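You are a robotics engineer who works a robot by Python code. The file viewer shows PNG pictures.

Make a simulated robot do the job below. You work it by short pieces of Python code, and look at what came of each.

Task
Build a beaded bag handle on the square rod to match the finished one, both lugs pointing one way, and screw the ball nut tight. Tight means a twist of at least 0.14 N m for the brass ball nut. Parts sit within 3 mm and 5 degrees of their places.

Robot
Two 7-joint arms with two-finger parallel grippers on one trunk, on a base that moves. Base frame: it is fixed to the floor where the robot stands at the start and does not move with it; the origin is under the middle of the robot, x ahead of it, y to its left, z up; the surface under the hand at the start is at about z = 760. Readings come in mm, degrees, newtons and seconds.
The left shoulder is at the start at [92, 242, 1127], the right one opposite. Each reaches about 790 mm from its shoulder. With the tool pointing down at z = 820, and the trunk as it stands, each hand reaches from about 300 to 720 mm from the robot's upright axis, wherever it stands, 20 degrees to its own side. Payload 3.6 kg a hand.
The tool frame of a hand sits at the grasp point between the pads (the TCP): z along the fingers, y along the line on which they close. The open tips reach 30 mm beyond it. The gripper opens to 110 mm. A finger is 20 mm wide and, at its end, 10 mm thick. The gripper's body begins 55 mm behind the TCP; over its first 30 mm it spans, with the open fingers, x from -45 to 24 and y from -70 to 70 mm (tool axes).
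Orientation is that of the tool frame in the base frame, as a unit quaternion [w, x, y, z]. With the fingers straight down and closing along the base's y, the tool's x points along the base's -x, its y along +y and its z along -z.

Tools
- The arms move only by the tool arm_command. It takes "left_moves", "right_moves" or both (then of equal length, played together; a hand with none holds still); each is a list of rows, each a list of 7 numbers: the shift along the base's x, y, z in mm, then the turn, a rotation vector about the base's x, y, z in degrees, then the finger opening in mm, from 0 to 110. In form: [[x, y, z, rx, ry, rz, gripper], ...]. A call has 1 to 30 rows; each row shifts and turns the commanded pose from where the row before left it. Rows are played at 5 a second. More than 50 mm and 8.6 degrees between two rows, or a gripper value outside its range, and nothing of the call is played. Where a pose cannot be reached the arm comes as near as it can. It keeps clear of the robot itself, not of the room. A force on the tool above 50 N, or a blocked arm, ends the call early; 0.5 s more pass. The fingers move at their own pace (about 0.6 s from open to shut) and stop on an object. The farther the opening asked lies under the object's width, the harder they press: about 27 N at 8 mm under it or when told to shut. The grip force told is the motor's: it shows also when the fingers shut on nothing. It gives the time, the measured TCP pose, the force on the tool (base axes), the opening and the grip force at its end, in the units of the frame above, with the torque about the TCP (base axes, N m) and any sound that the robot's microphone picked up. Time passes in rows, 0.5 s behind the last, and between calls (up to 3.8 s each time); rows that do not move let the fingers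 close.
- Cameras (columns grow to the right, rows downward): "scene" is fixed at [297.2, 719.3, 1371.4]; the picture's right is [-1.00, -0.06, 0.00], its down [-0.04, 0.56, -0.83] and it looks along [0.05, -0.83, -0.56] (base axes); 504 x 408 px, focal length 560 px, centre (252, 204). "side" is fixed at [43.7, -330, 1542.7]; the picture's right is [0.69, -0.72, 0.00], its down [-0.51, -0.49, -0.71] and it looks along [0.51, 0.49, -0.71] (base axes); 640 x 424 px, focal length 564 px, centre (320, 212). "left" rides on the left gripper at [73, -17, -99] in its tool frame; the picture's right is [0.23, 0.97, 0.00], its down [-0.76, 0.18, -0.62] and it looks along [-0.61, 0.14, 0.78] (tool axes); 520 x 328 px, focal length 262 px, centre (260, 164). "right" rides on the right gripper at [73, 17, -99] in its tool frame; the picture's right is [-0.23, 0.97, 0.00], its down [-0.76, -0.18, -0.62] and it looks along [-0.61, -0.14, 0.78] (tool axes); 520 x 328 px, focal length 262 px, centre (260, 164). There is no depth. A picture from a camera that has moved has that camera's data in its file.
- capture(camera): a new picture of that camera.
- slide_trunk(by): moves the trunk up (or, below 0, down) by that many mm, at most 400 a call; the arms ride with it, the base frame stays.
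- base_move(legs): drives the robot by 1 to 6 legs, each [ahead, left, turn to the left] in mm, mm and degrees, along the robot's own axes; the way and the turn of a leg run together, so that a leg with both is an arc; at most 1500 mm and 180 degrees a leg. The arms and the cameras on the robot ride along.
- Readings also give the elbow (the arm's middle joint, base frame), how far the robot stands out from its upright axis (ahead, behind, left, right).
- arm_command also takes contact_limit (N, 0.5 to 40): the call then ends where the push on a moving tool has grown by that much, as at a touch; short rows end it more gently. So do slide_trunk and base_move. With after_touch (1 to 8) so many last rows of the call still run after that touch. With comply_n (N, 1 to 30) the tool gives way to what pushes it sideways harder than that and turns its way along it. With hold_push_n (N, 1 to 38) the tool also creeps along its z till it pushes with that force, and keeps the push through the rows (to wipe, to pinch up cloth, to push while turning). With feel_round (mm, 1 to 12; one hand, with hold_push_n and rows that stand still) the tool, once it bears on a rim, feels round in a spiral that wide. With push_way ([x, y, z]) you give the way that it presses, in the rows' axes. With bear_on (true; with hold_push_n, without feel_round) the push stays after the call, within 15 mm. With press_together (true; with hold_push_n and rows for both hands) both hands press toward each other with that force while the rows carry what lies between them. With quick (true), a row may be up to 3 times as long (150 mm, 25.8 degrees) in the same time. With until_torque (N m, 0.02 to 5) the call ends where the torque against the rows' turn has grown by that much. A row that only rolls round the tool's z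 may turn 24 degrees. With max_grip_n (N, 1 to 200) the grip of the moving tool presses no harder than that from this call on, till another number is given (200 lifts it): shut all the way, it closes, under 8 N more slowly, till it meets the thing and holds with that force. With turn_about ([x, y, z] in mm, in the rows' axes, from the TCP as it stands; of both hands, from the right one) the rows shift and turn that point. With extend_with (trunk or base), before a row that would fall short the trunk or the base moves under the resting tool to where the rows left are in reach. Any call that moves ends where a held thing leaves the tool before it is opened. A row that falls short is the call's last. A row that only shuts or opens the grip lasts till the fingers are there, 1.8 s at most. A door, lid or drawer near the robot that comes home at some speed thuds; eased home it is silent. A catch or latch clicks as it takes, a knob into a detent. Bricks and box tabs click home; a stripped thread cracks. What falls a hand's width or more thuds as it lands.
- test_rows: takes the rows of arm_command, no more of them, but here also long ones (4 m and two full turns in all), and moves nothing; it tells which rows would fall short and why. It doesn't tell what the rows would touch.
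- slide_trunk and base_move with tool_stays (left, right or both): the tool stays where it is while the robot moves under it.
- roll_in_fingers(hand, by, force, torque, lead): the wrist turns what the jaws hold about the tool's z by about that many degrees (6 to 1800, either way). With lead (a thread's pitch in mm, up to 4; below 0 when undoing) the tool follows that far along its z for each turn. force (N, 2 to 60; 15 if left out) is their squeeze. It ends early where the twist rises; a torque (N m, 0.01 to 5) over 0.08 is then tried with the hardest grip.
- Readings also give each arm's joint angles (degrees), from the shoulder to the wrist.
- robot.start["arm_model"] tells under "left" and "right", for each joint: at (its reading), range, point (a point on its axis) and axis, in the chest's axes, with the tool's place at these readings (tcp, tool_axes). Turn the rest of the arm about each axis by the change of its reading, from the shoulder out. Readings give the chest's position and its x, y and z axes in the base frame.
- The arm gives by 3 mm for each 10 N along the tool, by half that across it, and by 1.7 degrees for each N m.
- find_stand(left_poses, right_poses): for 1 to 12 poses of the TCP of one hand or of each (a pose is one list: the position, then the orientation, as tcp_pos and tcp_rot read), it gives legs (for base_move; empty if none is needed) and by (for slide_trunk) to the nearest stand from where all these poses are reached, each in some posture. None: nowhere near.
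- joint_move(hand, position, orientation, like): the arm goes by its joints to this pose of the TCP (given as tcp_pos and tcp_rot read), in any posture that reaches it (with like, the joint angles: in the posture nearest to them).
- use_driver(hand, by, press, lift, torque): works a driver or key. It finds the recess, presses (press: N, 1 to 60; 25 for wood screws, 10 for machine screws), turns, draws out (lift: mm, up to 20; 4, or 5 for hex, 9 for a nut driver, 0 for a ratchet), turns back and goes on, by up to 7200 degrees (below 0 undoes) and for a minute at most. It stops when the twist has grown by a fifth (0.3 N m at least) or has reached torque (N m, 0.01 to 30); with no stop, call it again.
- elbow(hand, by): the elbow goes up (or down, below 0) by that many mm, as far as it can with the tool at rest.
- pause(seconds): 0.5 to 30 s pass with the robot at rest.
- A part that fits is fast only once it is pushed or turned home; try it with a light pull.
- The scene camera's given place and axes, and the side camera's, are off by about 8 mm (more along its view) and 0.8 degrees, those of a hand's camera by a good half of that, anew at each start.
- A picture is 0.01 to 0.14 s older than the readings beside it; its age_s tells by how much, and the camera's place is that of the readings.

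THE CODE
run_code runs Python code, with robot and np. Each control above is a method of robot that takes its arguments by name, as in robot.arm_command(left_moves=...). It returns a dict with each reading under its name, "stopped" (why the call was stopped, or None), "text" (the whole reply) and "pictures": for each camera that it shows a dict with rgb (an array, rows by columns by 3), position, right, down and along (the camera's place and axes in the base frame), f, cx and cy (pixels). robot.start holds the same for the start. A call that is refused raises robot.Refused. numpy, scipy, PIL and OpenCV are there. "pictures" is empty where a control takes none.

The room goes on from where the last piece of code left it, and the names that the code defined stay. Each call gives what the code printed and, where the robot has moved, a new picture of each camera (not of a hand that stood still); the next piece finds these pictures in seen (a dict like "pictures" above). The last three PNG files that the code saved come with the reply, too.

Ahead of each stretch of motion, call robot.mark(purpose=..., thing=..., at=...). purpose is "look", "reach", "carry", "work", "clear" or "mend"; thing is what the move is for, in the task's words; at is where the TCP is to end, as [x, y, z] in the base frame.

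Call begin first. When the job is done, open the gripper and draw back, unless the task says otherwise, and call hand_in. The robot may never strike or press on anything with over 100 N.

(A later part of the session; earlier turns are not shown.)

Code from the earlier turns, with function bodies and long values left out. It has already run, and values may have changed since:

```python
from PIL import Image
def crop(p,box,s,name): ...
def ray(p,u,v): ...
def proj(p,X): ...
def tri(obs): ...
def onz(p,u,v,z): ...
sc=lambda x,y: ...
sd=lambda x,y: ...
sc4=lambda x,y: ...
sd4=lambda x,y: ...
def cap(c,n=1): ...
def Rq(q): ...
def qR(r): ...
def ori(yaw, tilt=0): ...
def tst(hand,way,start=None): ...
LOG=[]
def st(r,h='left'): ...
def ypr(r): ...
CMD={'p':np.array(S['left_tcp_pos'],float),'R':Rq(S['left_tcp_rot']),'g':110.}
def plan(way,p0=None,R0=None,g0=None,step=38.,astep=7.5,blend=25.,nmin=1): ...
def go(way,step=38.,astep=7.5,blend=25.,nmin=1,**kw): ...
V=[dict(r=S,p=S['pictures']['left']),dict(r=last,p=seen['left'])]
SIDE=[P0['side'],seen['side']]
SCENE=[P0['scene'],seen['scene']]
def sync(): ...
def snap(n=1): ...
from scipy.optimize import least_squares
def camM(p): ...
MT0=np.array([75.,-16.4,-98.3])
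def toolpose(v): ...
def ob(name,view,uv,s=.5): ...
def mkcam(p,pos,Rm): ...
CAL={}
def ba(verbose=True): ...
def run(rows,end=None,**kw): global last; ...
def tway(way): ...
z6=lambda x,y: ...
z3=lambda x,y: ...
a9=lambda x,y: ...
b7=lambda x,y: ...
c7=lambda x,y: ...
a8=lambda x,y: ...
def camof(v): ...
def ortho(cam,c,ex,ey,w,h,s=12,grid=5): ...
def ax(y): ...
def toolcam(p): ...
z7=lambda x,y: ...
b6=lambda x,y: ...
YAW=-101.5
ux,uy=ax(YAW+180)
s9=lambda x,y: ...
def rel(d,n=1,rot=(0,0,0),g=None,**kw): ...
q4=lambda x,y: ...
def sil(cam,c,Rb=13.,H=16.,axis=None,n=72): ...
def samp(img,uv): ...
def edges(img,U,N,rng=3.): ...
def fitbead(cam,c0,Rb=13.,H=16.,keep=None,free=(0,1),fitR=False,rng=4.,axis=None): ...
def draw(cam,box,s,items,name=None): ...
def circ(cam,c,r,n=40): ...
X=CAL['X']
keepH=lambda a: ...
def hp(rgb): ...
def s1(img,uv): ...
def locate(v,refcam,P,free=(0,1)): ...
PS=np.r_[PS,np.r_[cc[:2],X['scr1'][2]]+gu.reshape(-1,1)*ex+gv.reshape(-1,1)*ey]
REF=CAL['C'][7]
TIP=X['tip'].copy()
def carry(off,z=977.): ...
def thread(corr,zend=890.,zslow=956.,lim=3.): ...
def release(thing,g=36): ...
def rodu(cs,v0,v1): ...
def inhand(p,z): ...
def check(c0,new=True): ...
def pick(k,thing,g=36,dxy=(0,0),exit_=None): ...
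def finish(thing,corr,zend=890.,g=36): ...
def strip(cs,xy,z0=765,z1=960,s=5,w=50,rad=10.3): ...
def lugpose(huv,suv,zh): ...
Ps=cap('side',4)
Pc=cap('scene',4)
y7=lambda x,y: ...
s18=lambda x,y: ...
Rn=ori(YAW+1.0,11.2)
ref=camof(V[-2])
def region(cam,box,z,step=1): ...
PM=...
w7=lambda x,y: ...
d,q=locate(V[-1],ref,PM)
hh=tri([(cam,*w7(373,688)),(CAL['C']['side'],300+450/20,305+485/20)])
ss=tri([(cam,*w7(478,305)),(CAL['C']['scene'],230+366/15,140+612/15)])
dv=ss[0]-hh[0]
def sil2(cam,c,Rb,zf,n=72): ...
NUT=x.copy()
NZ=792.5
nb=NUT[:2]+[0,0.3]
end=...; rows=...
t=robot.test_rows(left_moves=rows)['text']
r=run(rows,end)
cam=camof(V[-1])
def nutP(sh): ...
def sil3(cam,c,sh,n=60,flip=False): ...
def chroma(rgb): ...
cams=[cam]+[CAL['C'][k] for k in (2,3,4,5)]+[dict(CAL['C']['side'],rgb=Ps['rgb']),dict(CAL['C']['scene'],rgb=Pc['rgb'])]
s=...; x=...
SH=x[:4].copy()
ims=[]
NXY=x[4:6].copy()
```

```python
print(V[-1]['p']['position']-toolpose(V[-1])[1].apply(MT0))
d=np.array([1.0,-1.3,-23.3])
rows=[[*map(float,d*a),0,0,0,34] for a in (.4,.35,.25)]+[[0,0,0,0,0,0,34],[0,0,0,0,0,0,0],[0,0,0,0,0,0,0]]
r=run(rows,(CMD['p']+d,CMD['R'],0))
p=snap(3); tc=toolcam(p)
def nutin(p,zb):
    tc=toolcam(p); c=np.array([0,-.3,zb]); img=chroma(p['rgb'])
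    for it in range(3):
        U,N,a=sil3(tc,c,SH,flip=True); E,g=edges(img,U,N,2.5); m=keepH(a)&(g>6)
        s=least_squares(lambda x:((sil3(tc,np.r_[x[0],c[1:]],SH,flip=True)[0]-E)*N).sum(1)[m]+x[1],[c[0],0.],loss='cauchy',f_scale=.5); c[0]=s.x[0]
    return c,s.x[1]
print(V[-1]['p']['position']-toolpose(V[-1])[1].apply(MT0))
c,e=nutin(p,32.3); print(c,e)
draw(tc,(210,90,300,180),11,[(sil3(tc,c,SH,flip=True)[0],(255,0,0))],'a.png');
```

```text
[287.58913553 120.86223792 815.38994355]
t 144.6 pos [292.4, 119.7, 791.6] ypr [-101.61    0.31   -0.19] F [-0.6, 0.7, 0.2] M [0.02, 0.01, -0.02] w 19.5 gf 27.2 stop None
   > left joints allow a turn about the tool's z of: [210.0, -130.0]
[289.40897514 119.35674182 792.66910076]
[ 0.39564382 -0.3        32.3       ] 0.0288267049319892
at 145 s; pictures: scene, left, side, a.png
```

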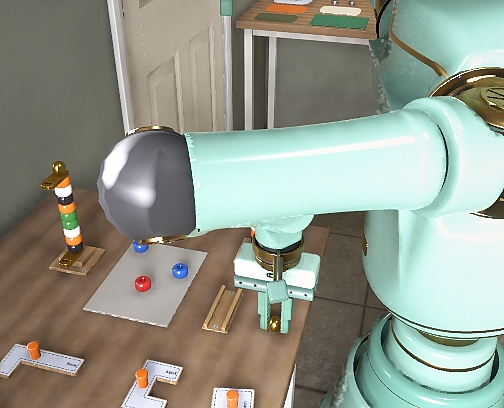

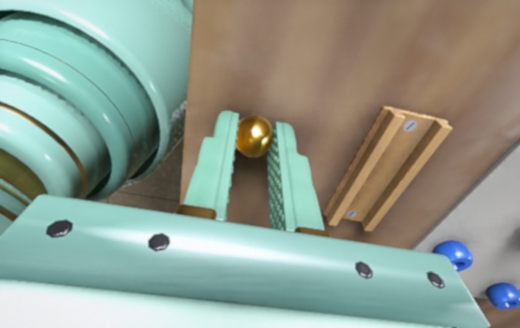

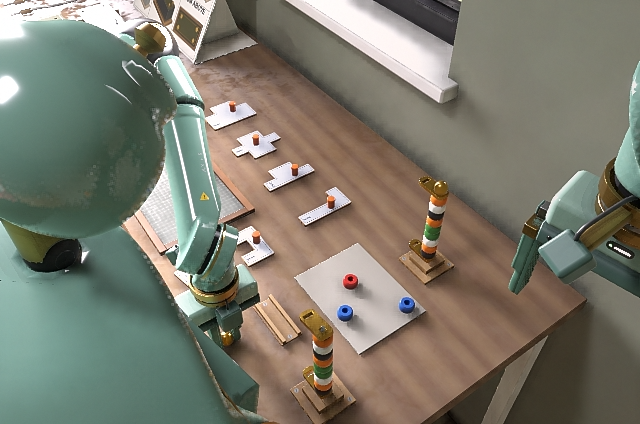

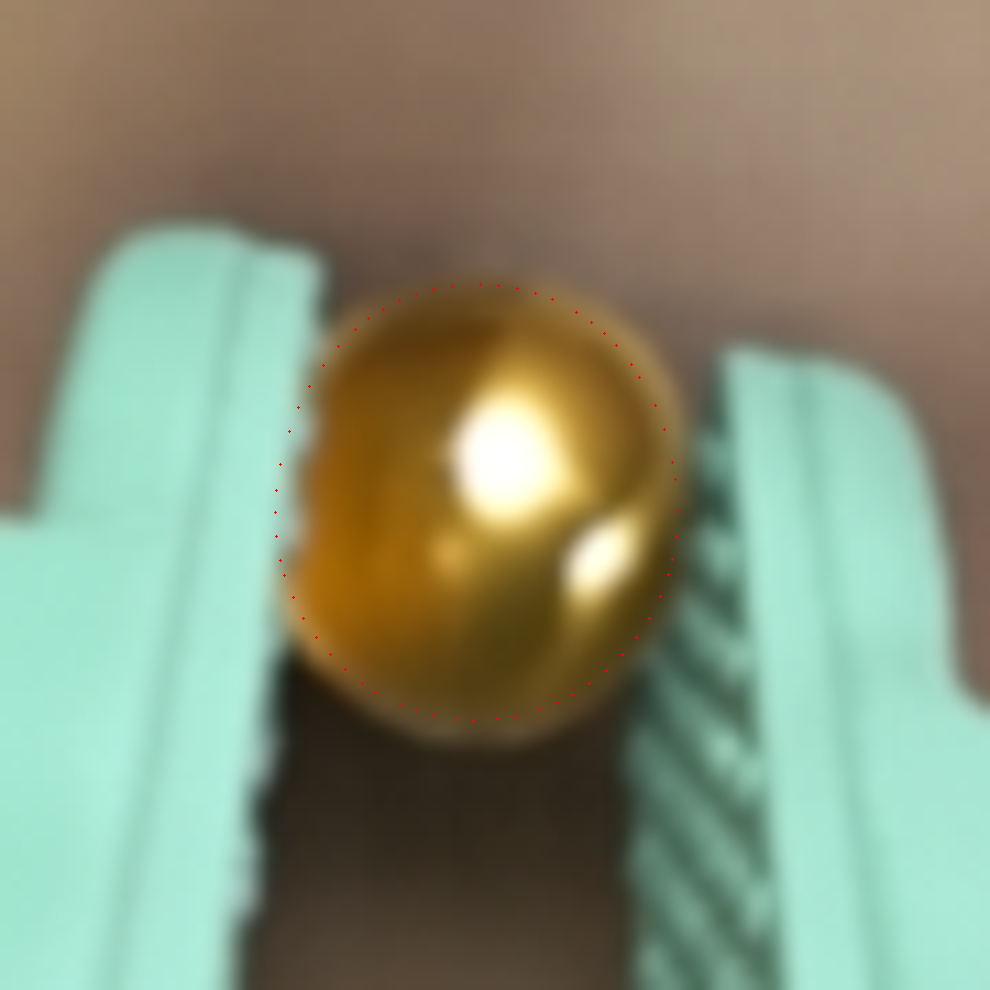

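```python
robot.mark(purpose='carry',thing='ball nut',at=[328,-53,971])
r=carry([0.2+0.3,-0.3],z=978.); print(r['left_joint angles'])
p=snap(3); tc=toolcam(p)
c,e=nutin(p,32.3); print(c,e)
d,q=locate(V[-1],REF,PS); t,Rt=toolpose(V[-1]); hw=t+d+Rt.apply([0.2,-.3,32.3]); print(d,q,'err',hw-TIP,ypr(Rt))
cam=camof(V[-1]); cam['position']=cam['position']+d
draw(cam,(200,0,320,180),6,[(sil3(tc,c,SH,flip=True)[0],(255,0,0)),(proj(cam,PS[::12]),(0,255,0))],'a.png')
cs=dict(CAL['C']['side']); cs['rgb']=cap('side',4)['rgb']
A=draw(cs,(300,302,345,347),18,[(sil3(cs,hw,SH)[0],(0,255,0)),(proj(cs,TIP+np.outer(np.arange(-10,30,2),[0,0,1])),(255,0,0))])
c2=dict(CAL['C']['scene']); c2['rgb']=cap('scene',4)['rgb']
B=draw(c2,(236,142,281,187),18,[(sil3(c2,hw,SH)[0],(0,255,0)),(proj(c2,TIP+np.outer(np.arange(-10,30,2),[0,0,1])),(255,0,0))])
Image.fromarray(np.hstack([A,B])).save('b.png')
```

```text
10 every row is in reach
t 147.1 pos [328.2, -53.5, 977.9] ypr [-1.0161e+02  1.6000e-01 -2.0000e-02] F [0.4, 0.3, -0.2] M [0.0, 0.03, -0.04] w 19.5 gf 27.1 stop None
   > left joints allow a turn about the tool's z of: [250.0, -180.0]
[131.1, -0.4, -105.4, 113.0, 135.4, -78.0, 24.7]
[ 1.00918727 -0.3        32.3       ] 0.8541075666736097
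[-1.45065575  0.61133474  0.        ] 0.967602466588683 err [-1.72257357  0.20525406  6.78406589] [-1.01692580e+02  2.53154039e-01  5.44730619e-02]
at 147 s; pictures: scene, left, side, a.png, b.png
```

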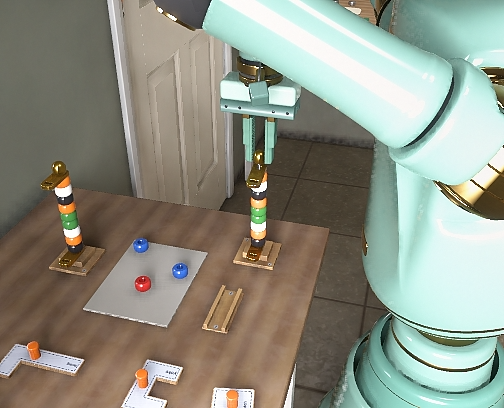

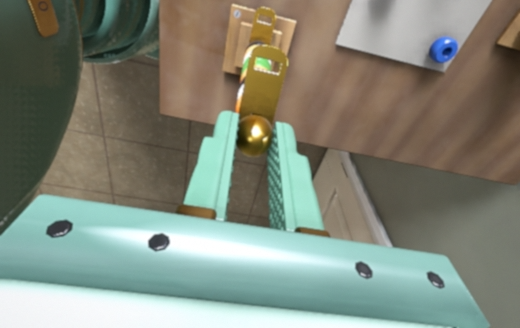

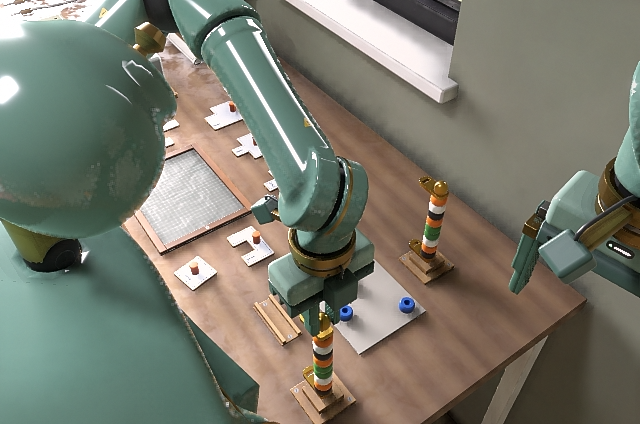

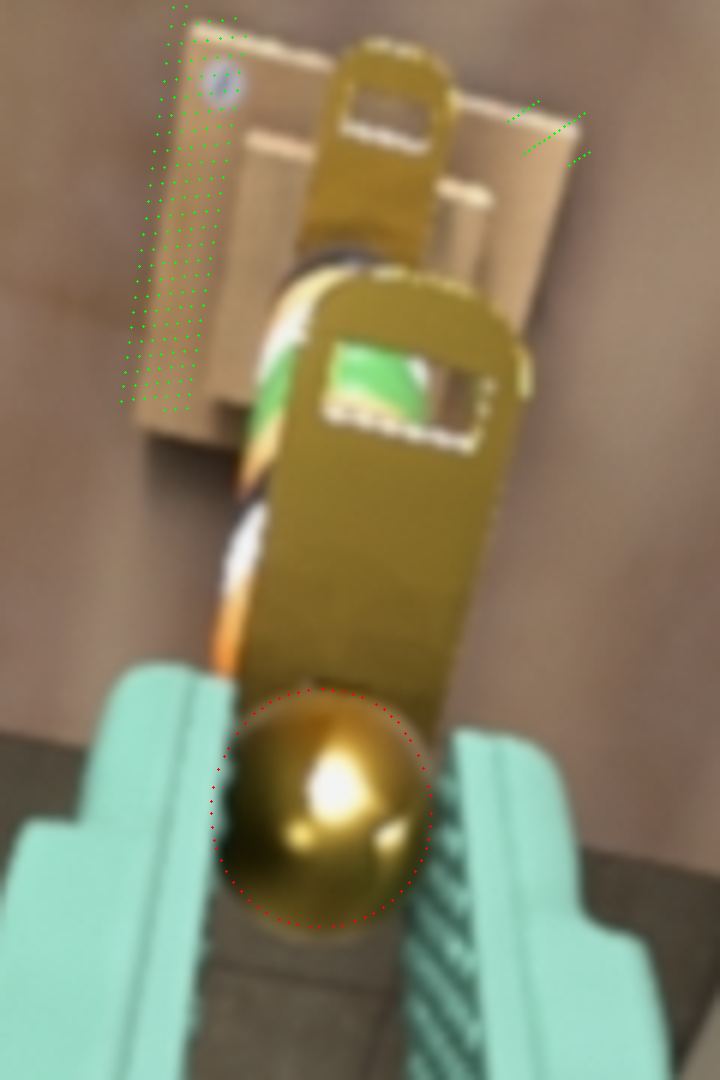

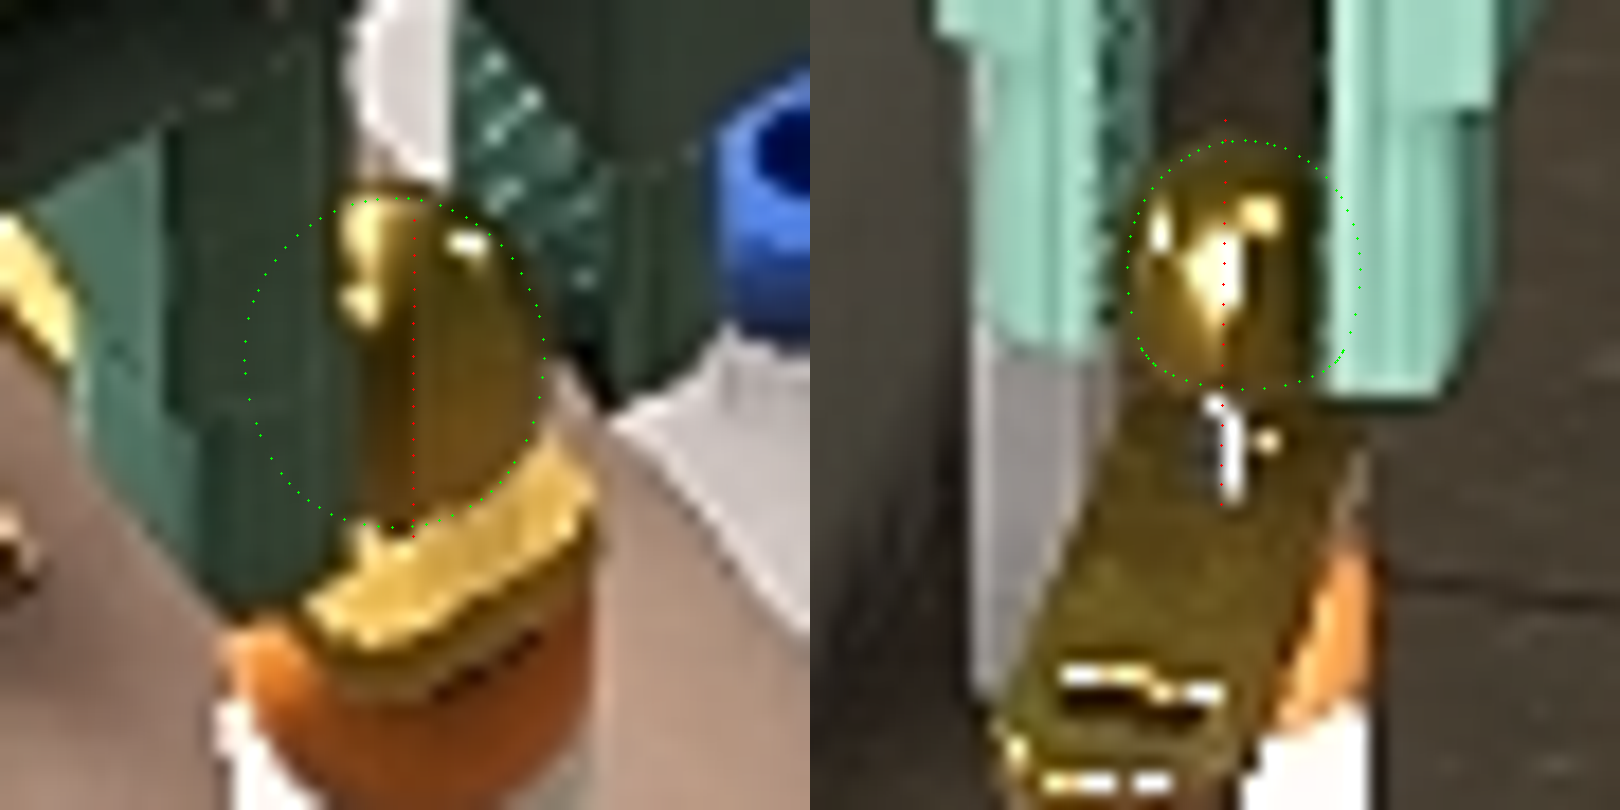

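```python
rows=[[1.3,-0.3,-2,0,0,0,0],[0,0,-2,0,0,0,0]]+[[0,0,-1,0,0,0,0]]*11
r=run(rows,contact_limit=2.5)
def look():
    p=snap(3); t,Rt=toolpose(V[-1]); print('cam-derived',(V[-1]['p']['position']-Rt.apply(MT0)).round(1))
    crop(p,(200,0,320,180),6,'a.png')
    A=crop(cap('side',4),(295,300,345,350),16,'b.png'); B=crop(cap('scene',4),(233,142,283,192),16,'b.png')
    Image.fromarray(np.hstack([np.array(A),np.array(B)])).save('b.png')
look()
d,q=locate(V[-1],REF,PS); t,Rt=toolpose(V[-1]); hw=t+d+Rt.apply([0.2,-.3,32.3]); print(d,q,'err',hw-TIP)
```

```text
t 149.5 pos [329.4, -53.9, 969.5] ypr [-1.0145e+02  1.6000e-01 -2.0000e-02] F [-0.7, -0.6, 0.7] M [0.01, 0.1, 0.01] w 19.5 gf 27.5 stop stopped in row 10 (left hand): the force on the tool changed by as much as was asked; the commanded pose now lies on the row's line, as far along as the tool got
   > left joints allow a turn about the tool's z of: [250.0, -180.0]
   > stopped in row 10 (left hand): the force on the tool changed by as much as was asked; the commanded pose now lies on the row's line, as far along as the tool got
cam-derived [326.4 -54.4 968.6]
[-0.93469199  0.71474857  0.        ] 0.9569256792079304 err [-0.12385128 -0.07853846 -1.61485912]
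at 150 s; pictures: scene, left, side, a.png, b.png
```

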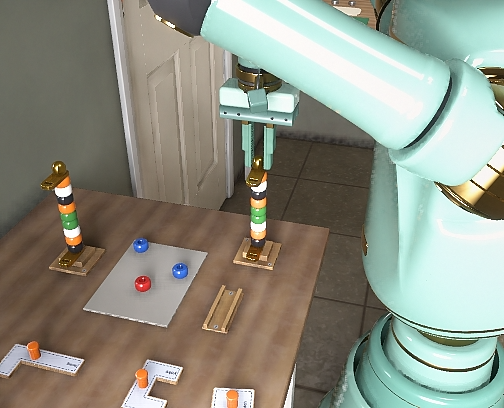

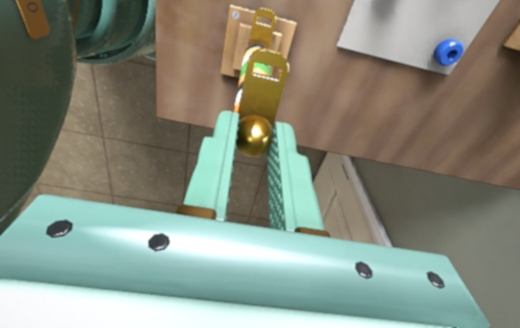

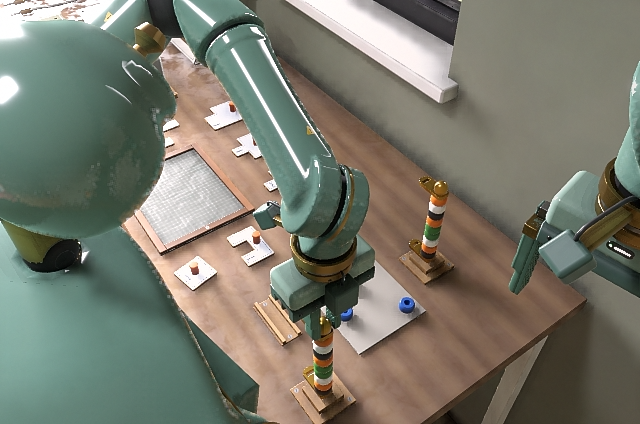

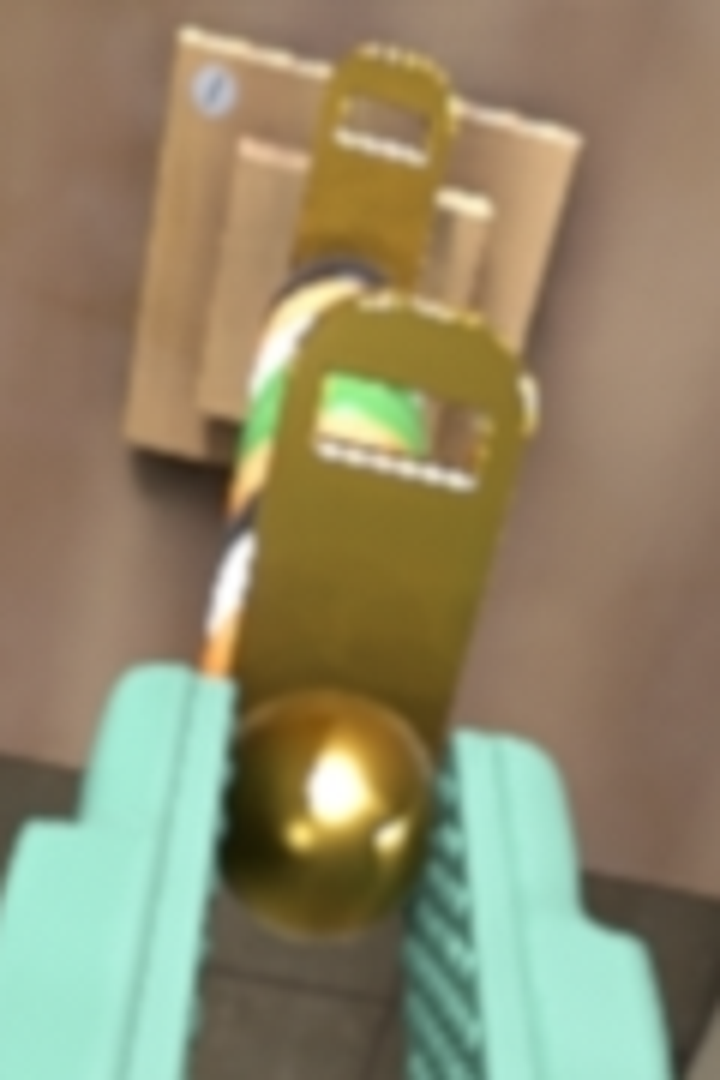

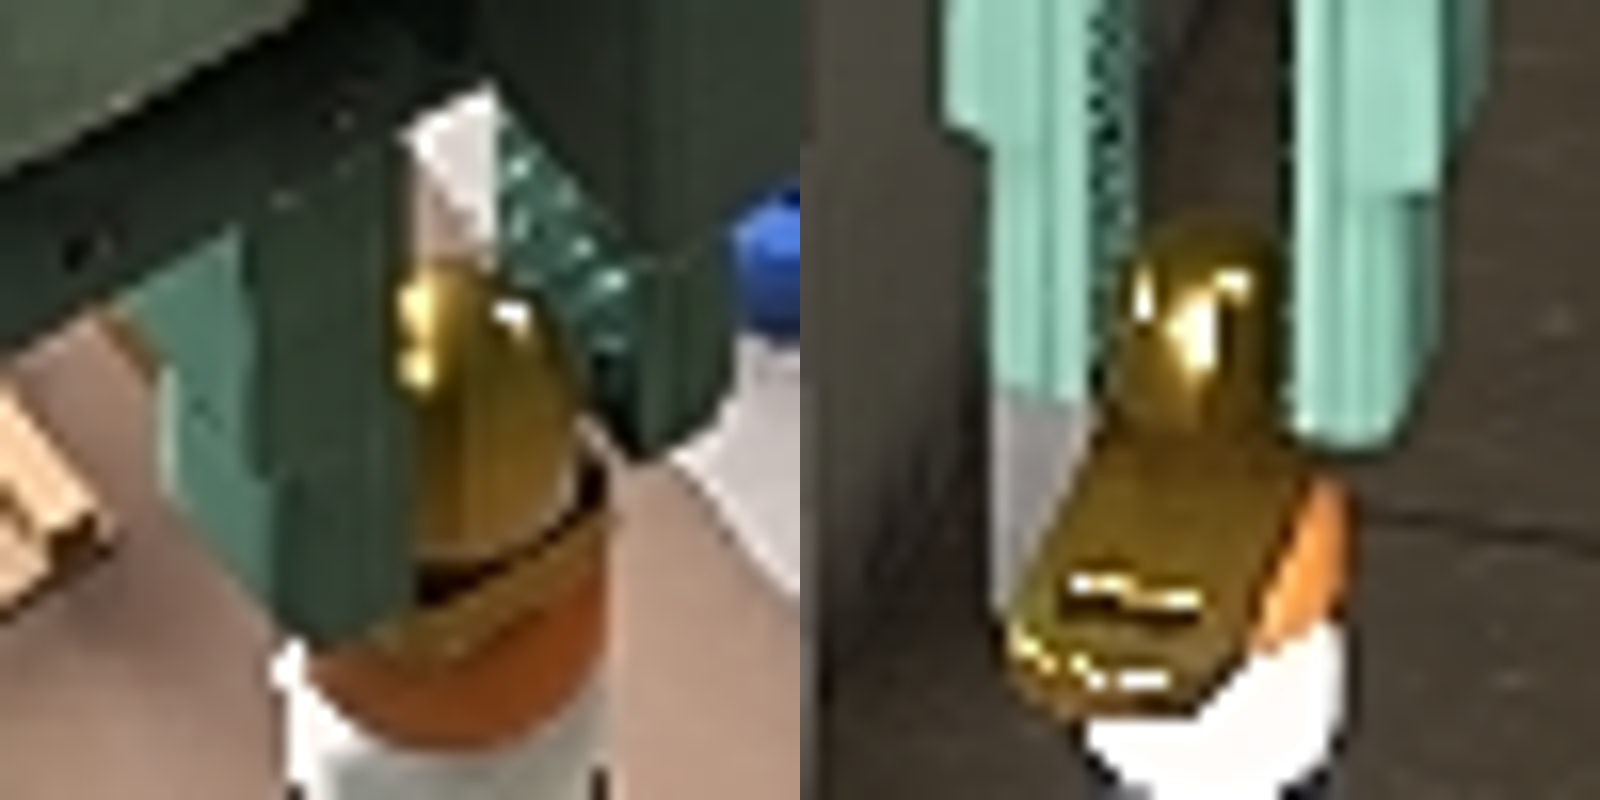

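```python
robot.mark(purpose='work',thing='ball nut',at=[329,-54,965])
rows=[[0,0,0,0,0,-a,0] for a in [10]+[20]*8+[10]]
print(robot.test_rows(left_moves=rows)['text'])
r=run(rows,hold_push_n=3,until_torque=0.1); print(r['left_joint angles'])
look()
```

```text
every row is in reach
t 152.0 pos [329.3, -53.7, 969.2] ypr [ 7.864e+01  7.000e-02 -9.000e-02] F [-0.8, 0.2, 1.3] M [0.02, -0.06, 0.02] w 18.5 gf 26.9 stop None
   > left joints allow a turn about the tool's z of: [70.0, -360.0]
[96.8, 1.5, -80.8, 113.2, 132.7, -124.6, -126.6]
cam-derived [329.  -51.6 967.4]
at 152 s; pictures: scene, left, side, a.png, b.png
```

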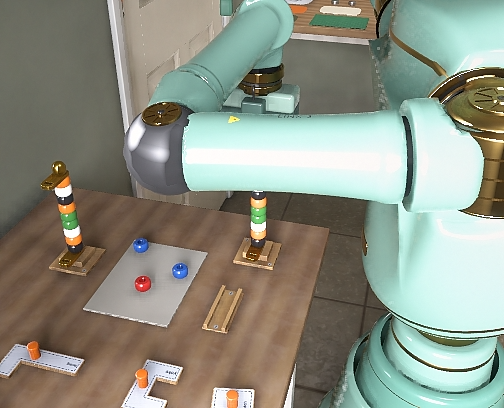

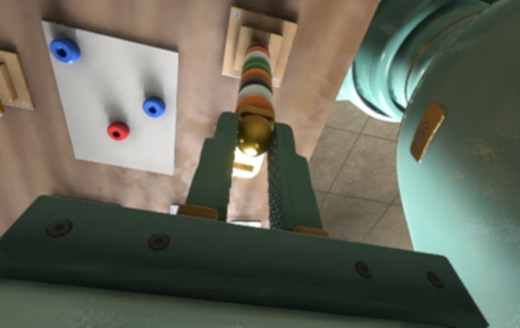

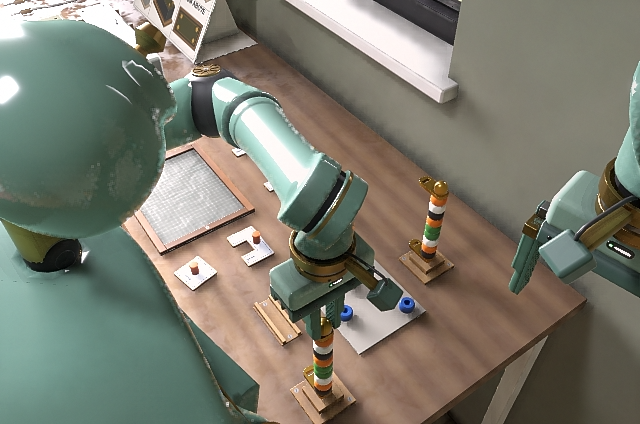

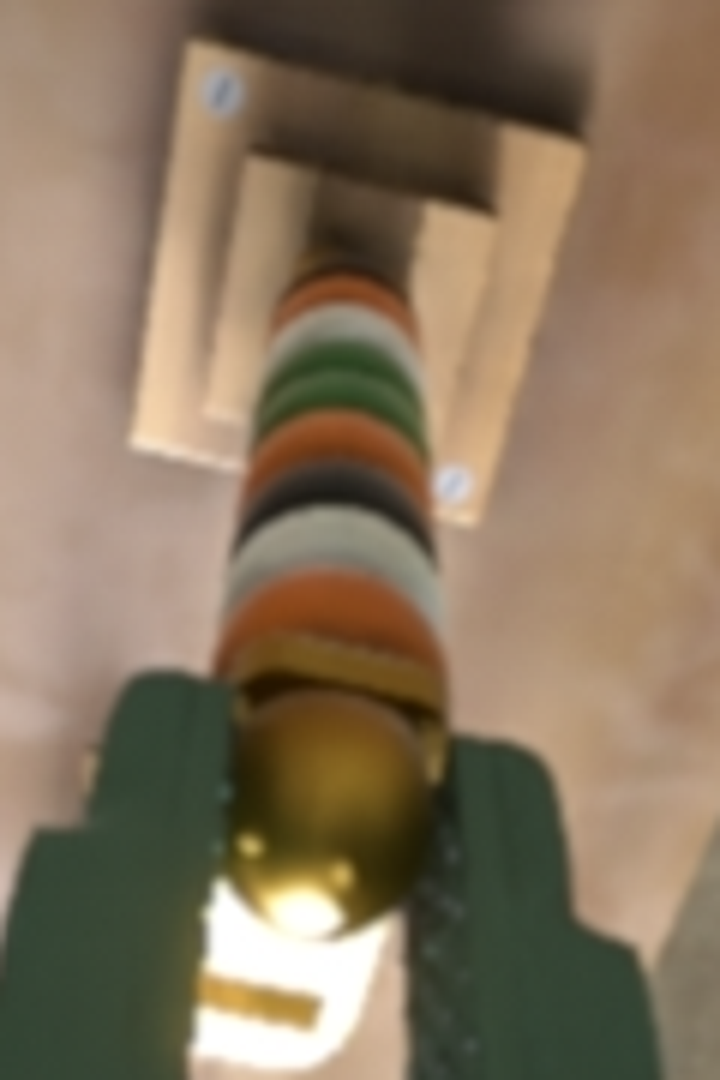

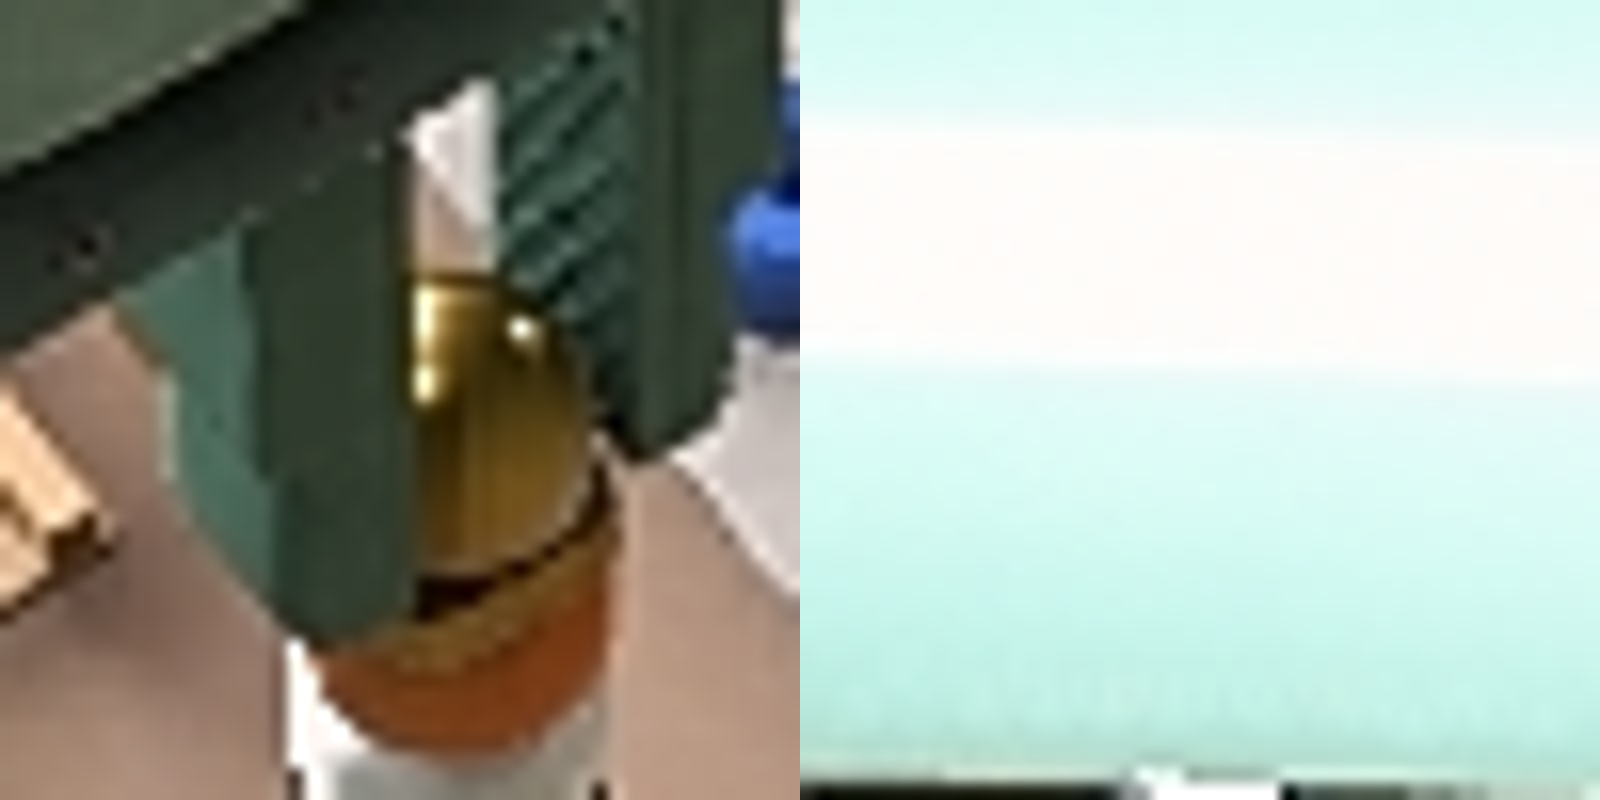

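```python
r=robot.roll_in_fingers(hand='left',by=720,force=15,torque=0.2,lead=0.8); last=r; LOG.append(r); sync(); st(r); print(r['text'])
look()
```

```text
t 194.1 pos [329.1, -54.5, 967.6] ypr [77.5  -0.2   0.43] F [1.0, 0.3, -0.4] M [0.02, 0.0, 0.0] w 30.9 gf 0.0 stop None
clock: 194.1
left_tcp_pos: [329.1, -54.5, 967.6]
left_tcp_rot: [-0.001, -0.626, 0.78, 0.004]
left_force: [1.0, 0.3, -0.4]
left_mean force: [-0.13, -0.17, 0.04]
left_moment: [0.02, 0.0, 0.0]
left_grip_width: 30.9
left_gripper_force: 0.0
left_joint angles: [102.1, 2.2, -85.1, 112.5, 131.5, -115.9, -133.4]
left_elbow: [401.1, 224.5, 1136.6]
right_tcp_pos: [397.4, -296.1, 1152.1]
right_tcp_rot: [0.0, 0.0, 1.0, 0.001]
right_force: [0.0, -0.1, 0.2]
right_mean force: [0.21, -0.24, 0.03]
right_moment: [0.02, 0.01, -0.01]
right_grip_width: 109.7
right_gripper_force: 0.1
right_joint angles: [169.0, 55.9, -130.8, 114.1, -91.6, 116.7, -172.3]
right_elbow: [183.2, -486.3, 1301.1]
trunk travel left (down, up): [-246.0, 517.0]
robot x, y, heading: [-0.5, -0.4, 0.2]
stands out: [466.0, 315.0, 300.0, 565.0]
chest position: [72.6, 0.6, 1133.7]
chest axes: [[0.9797, 0.0, -0.2004], [0.0, 1.0, 0.0002], [0.2004, -0.0002, 0.9797]]
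fingers rolled: 720.0
strokes: 5
cam-derived [331.8 -52.  967.8]
at 194 s; pictures: scene, left, side, a.png, b.png
```

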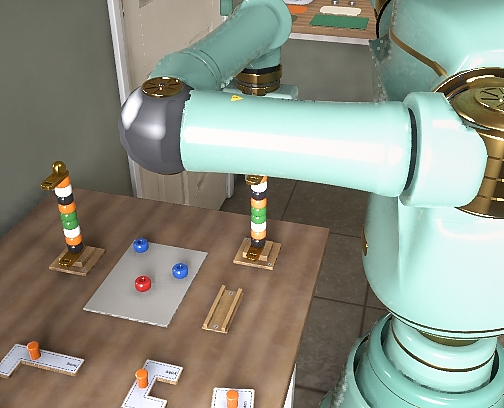

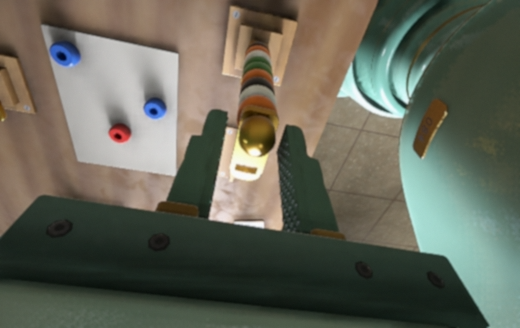

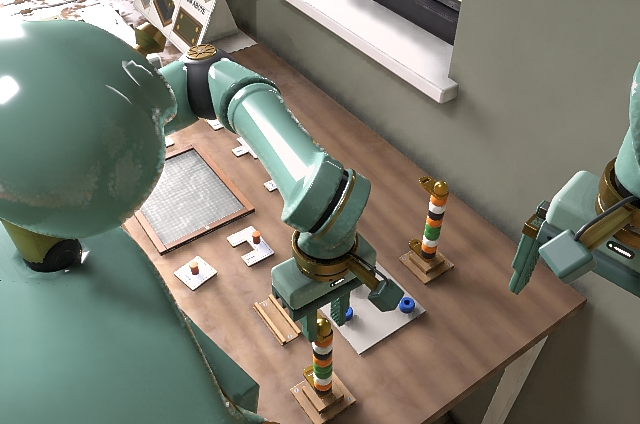

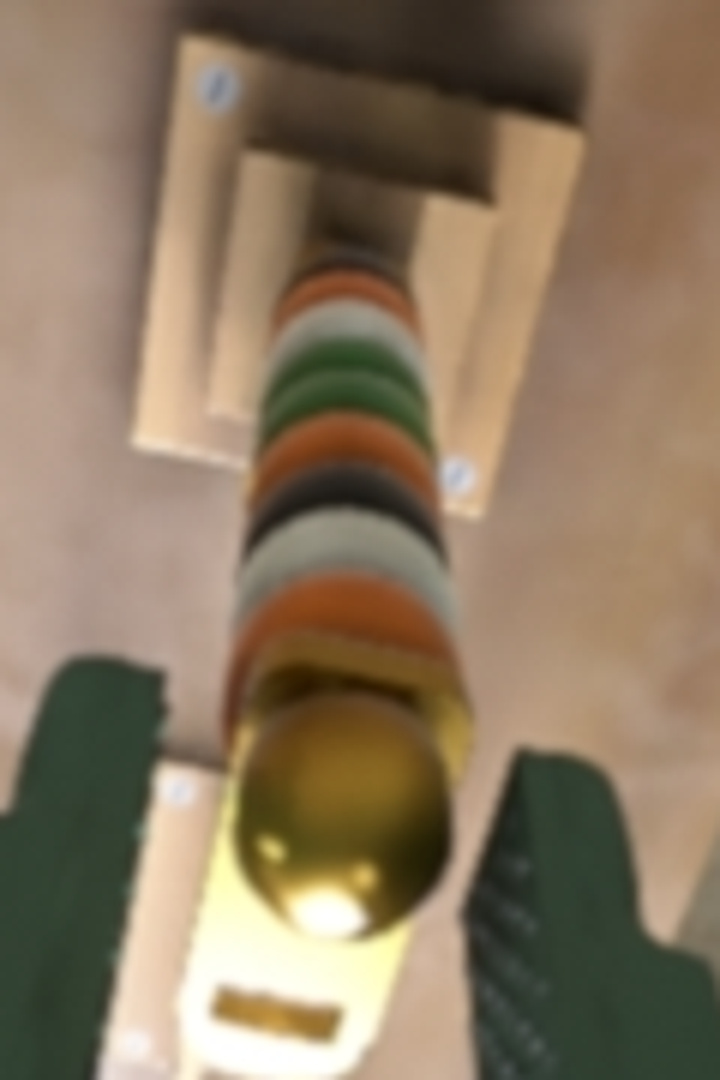

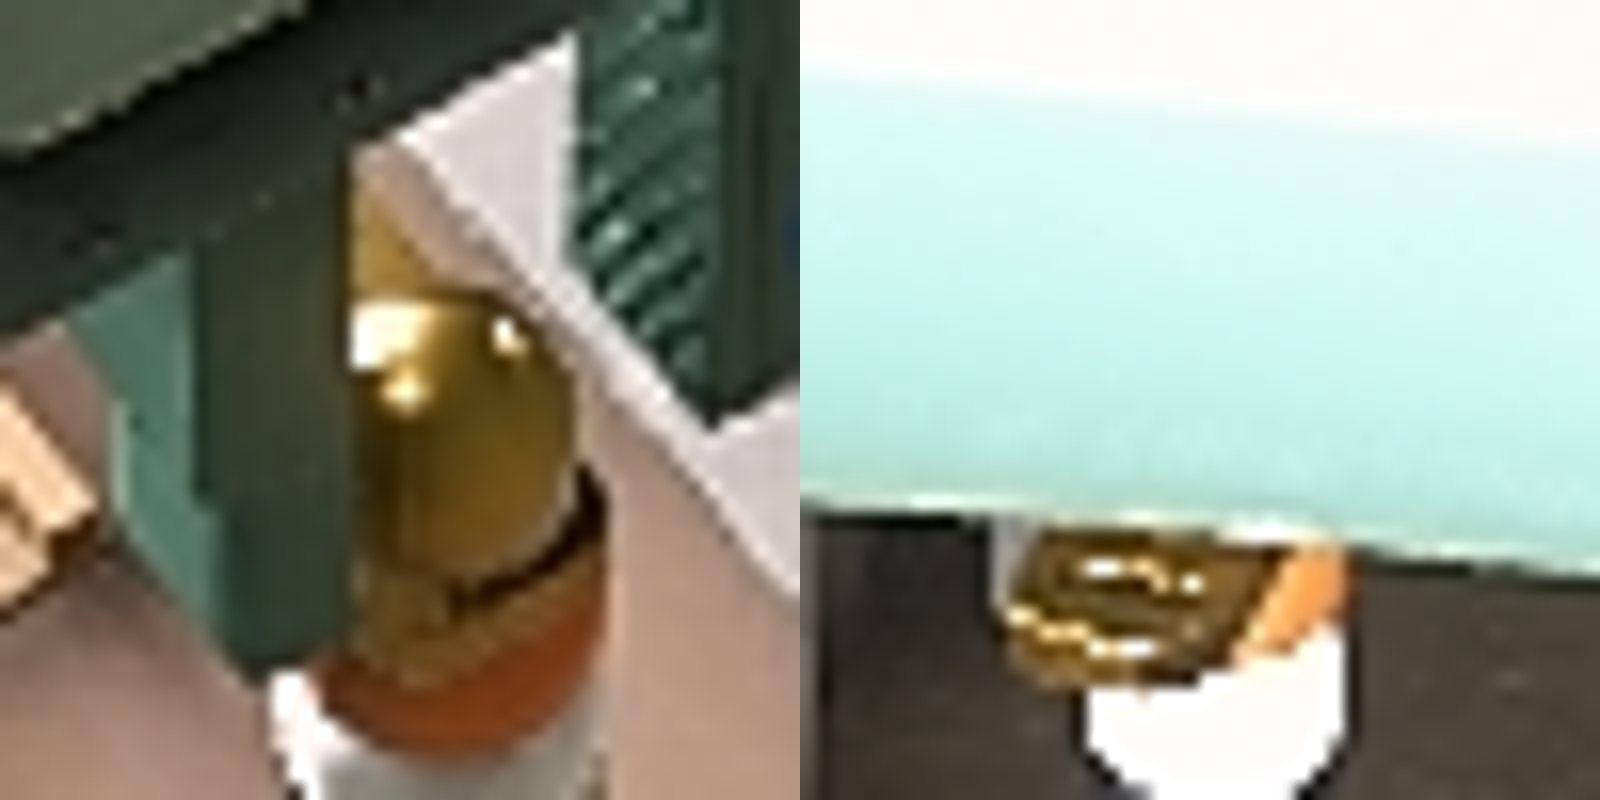

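```python
ty=Rq(last['left_tcp_rot']).apply([0,1,0]); d=1.6*ty*[1,1,0]; print(d)
r=run([[float(d[0]),float(d[1]),0,0,0,0,31]])
r=robot.roll_in_fingers(hand='left',by=1260,force=15,torque=0.2,lead=0.8); last=r; LOG.append(r); sync(); st(r); print(r['text'])
look()
```

```text
[-1.56202553  0.34631293  0.        ]
t 194.6 pos [328.7, -54.0, 967.8] ypr [77.5  -0.2   0.43] F [-0.2, -0.3, -0.8] M [0.03, 0.0, 0.0] w 30.9 gf 0.0 stop None
   > left joints allow a turn about the tool's z of: [70.0, -360.0]
t 261.5 pos [329.7, -55.4, 968.3] ypr [154.71  -0.86  -0.16] F [-0.3, -0.3, 0.0] M [-0.02, 0.01, 0.0] w 30.9 gf 0.0 stop the twist at the wrist rose to the torque asked for
clock: 261.5
left_tcp_pos: [329.7, -55.4, 968.3]
left_tcp_rot: [-0.003, 0.976, -0.219, -0.007]
left_force: [-0.3, -0.3, 0.0]
left_mean force: [-0.07, -0.22, 0.21]
left_moment: [-0.02, 0.01, 0.0]
left_grip_width: 30.9
left_gripper_force: 0.0
left_joint angles: [116.9, 1.6, -96.6, 112.1, 131.4, -94.6, -68.5]
left_elbow: [394.3, 222.0, 1208.4]
right_tcp_pos: [397.4, -296.1, 1152.1]
right_tcp_rot: [0.0, 0.0, 1.0, 0.001]
right_force: [0.6, 0.2, 0.9]
right_mean force: [-0.13, -0.37, -0.17]
right_moment: [0.02, -0.03, 0.04]
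right_grip_width: 109.7
right_gripper_force: 0.0
right_joint angles: [169.0, 55.9, -130.8, 114.1, -91.6, 116.7, -172.3]
right_elbow: [183.2, -486.3, 1301.1]
trunk travel left (down, up): [-246.0, 517.0]
robot x, y, heading: [-0.5, -0.4, 0.2]
stands out: [463.0, 315.0, 300.0, 565.0]
chest position: [72.6, 0.6, 1133.7]
chest axes: [[0.9797, 0.0, -0.2004], [0.0, 1.0, 0.0002], [0.2004, -0.0002, 0.9797]]
fingers rolled: 702.0
strokes: 9
stopped: the twist at the wrist rose to the torque asked for
cam-derived [327.  -52.8 968.5]
at 262 s; pictures: scene, left, side, a.png, b.png
```

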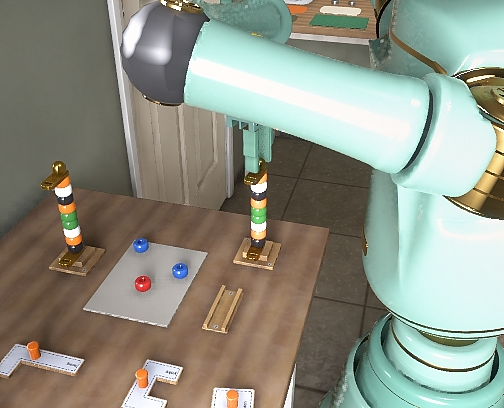

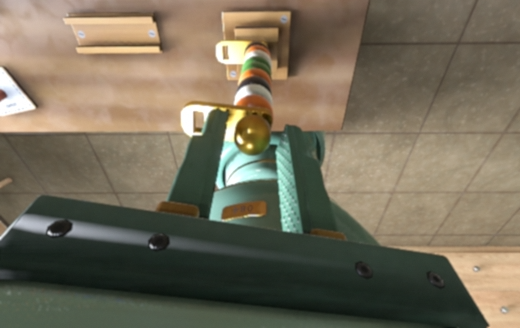

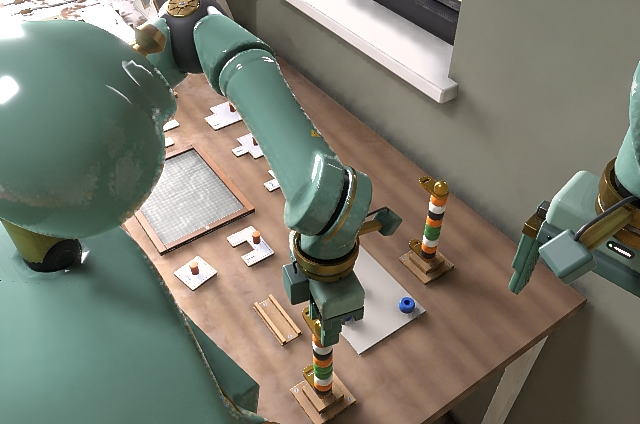

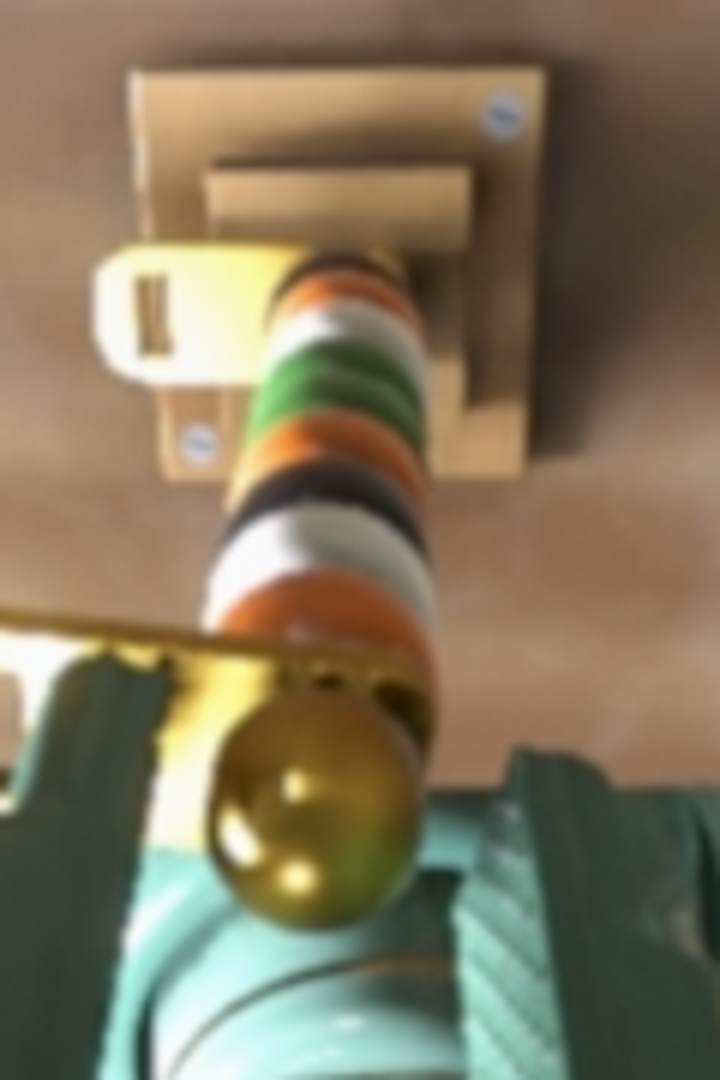

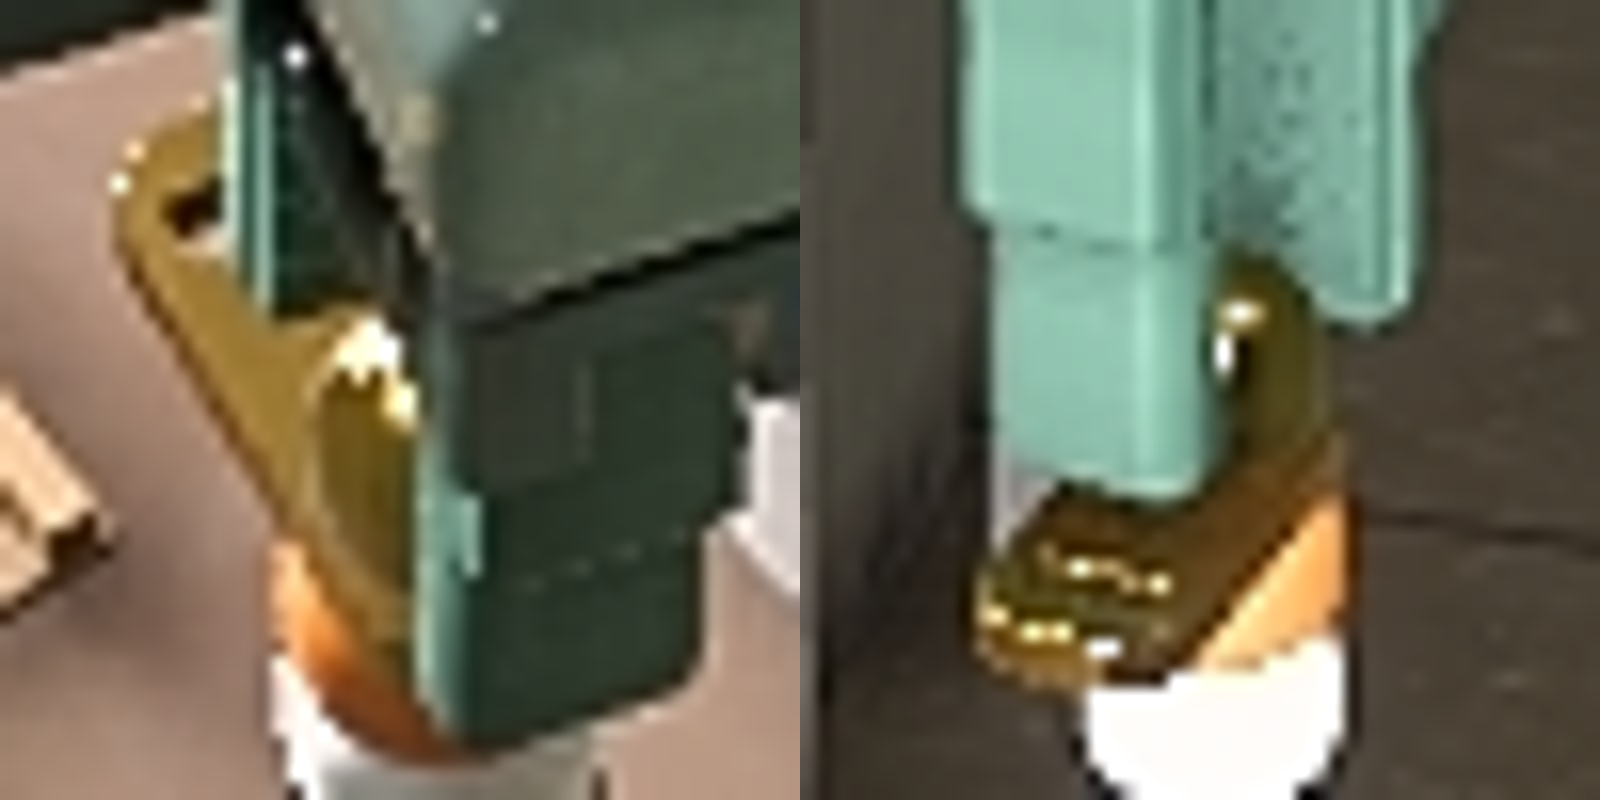

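```python
p=snap(4); cam=camof(V[-1])
crop(p,(165,0,320,170),7,'b.png')
cs=dict(CAL['C']['side']); cs['rgb']=cap('side',4)['rgb']; c2=dict(CAL['C']['scene']); c2['rgb']=cap('scene',4)['rgb']
rows_=[]
for cm in (cam,cs,c2):
    rows_.append(np.hstack([ortho(cm,np.r_[TIP[:2],z]+12*ux,ux,uy,76,50,10) for z in (783,932.7)]))
Image.fromarray(np.vstack(rows_)).save('a.png')
```

```text
at 262 s; pictures: b.png, a.png
```

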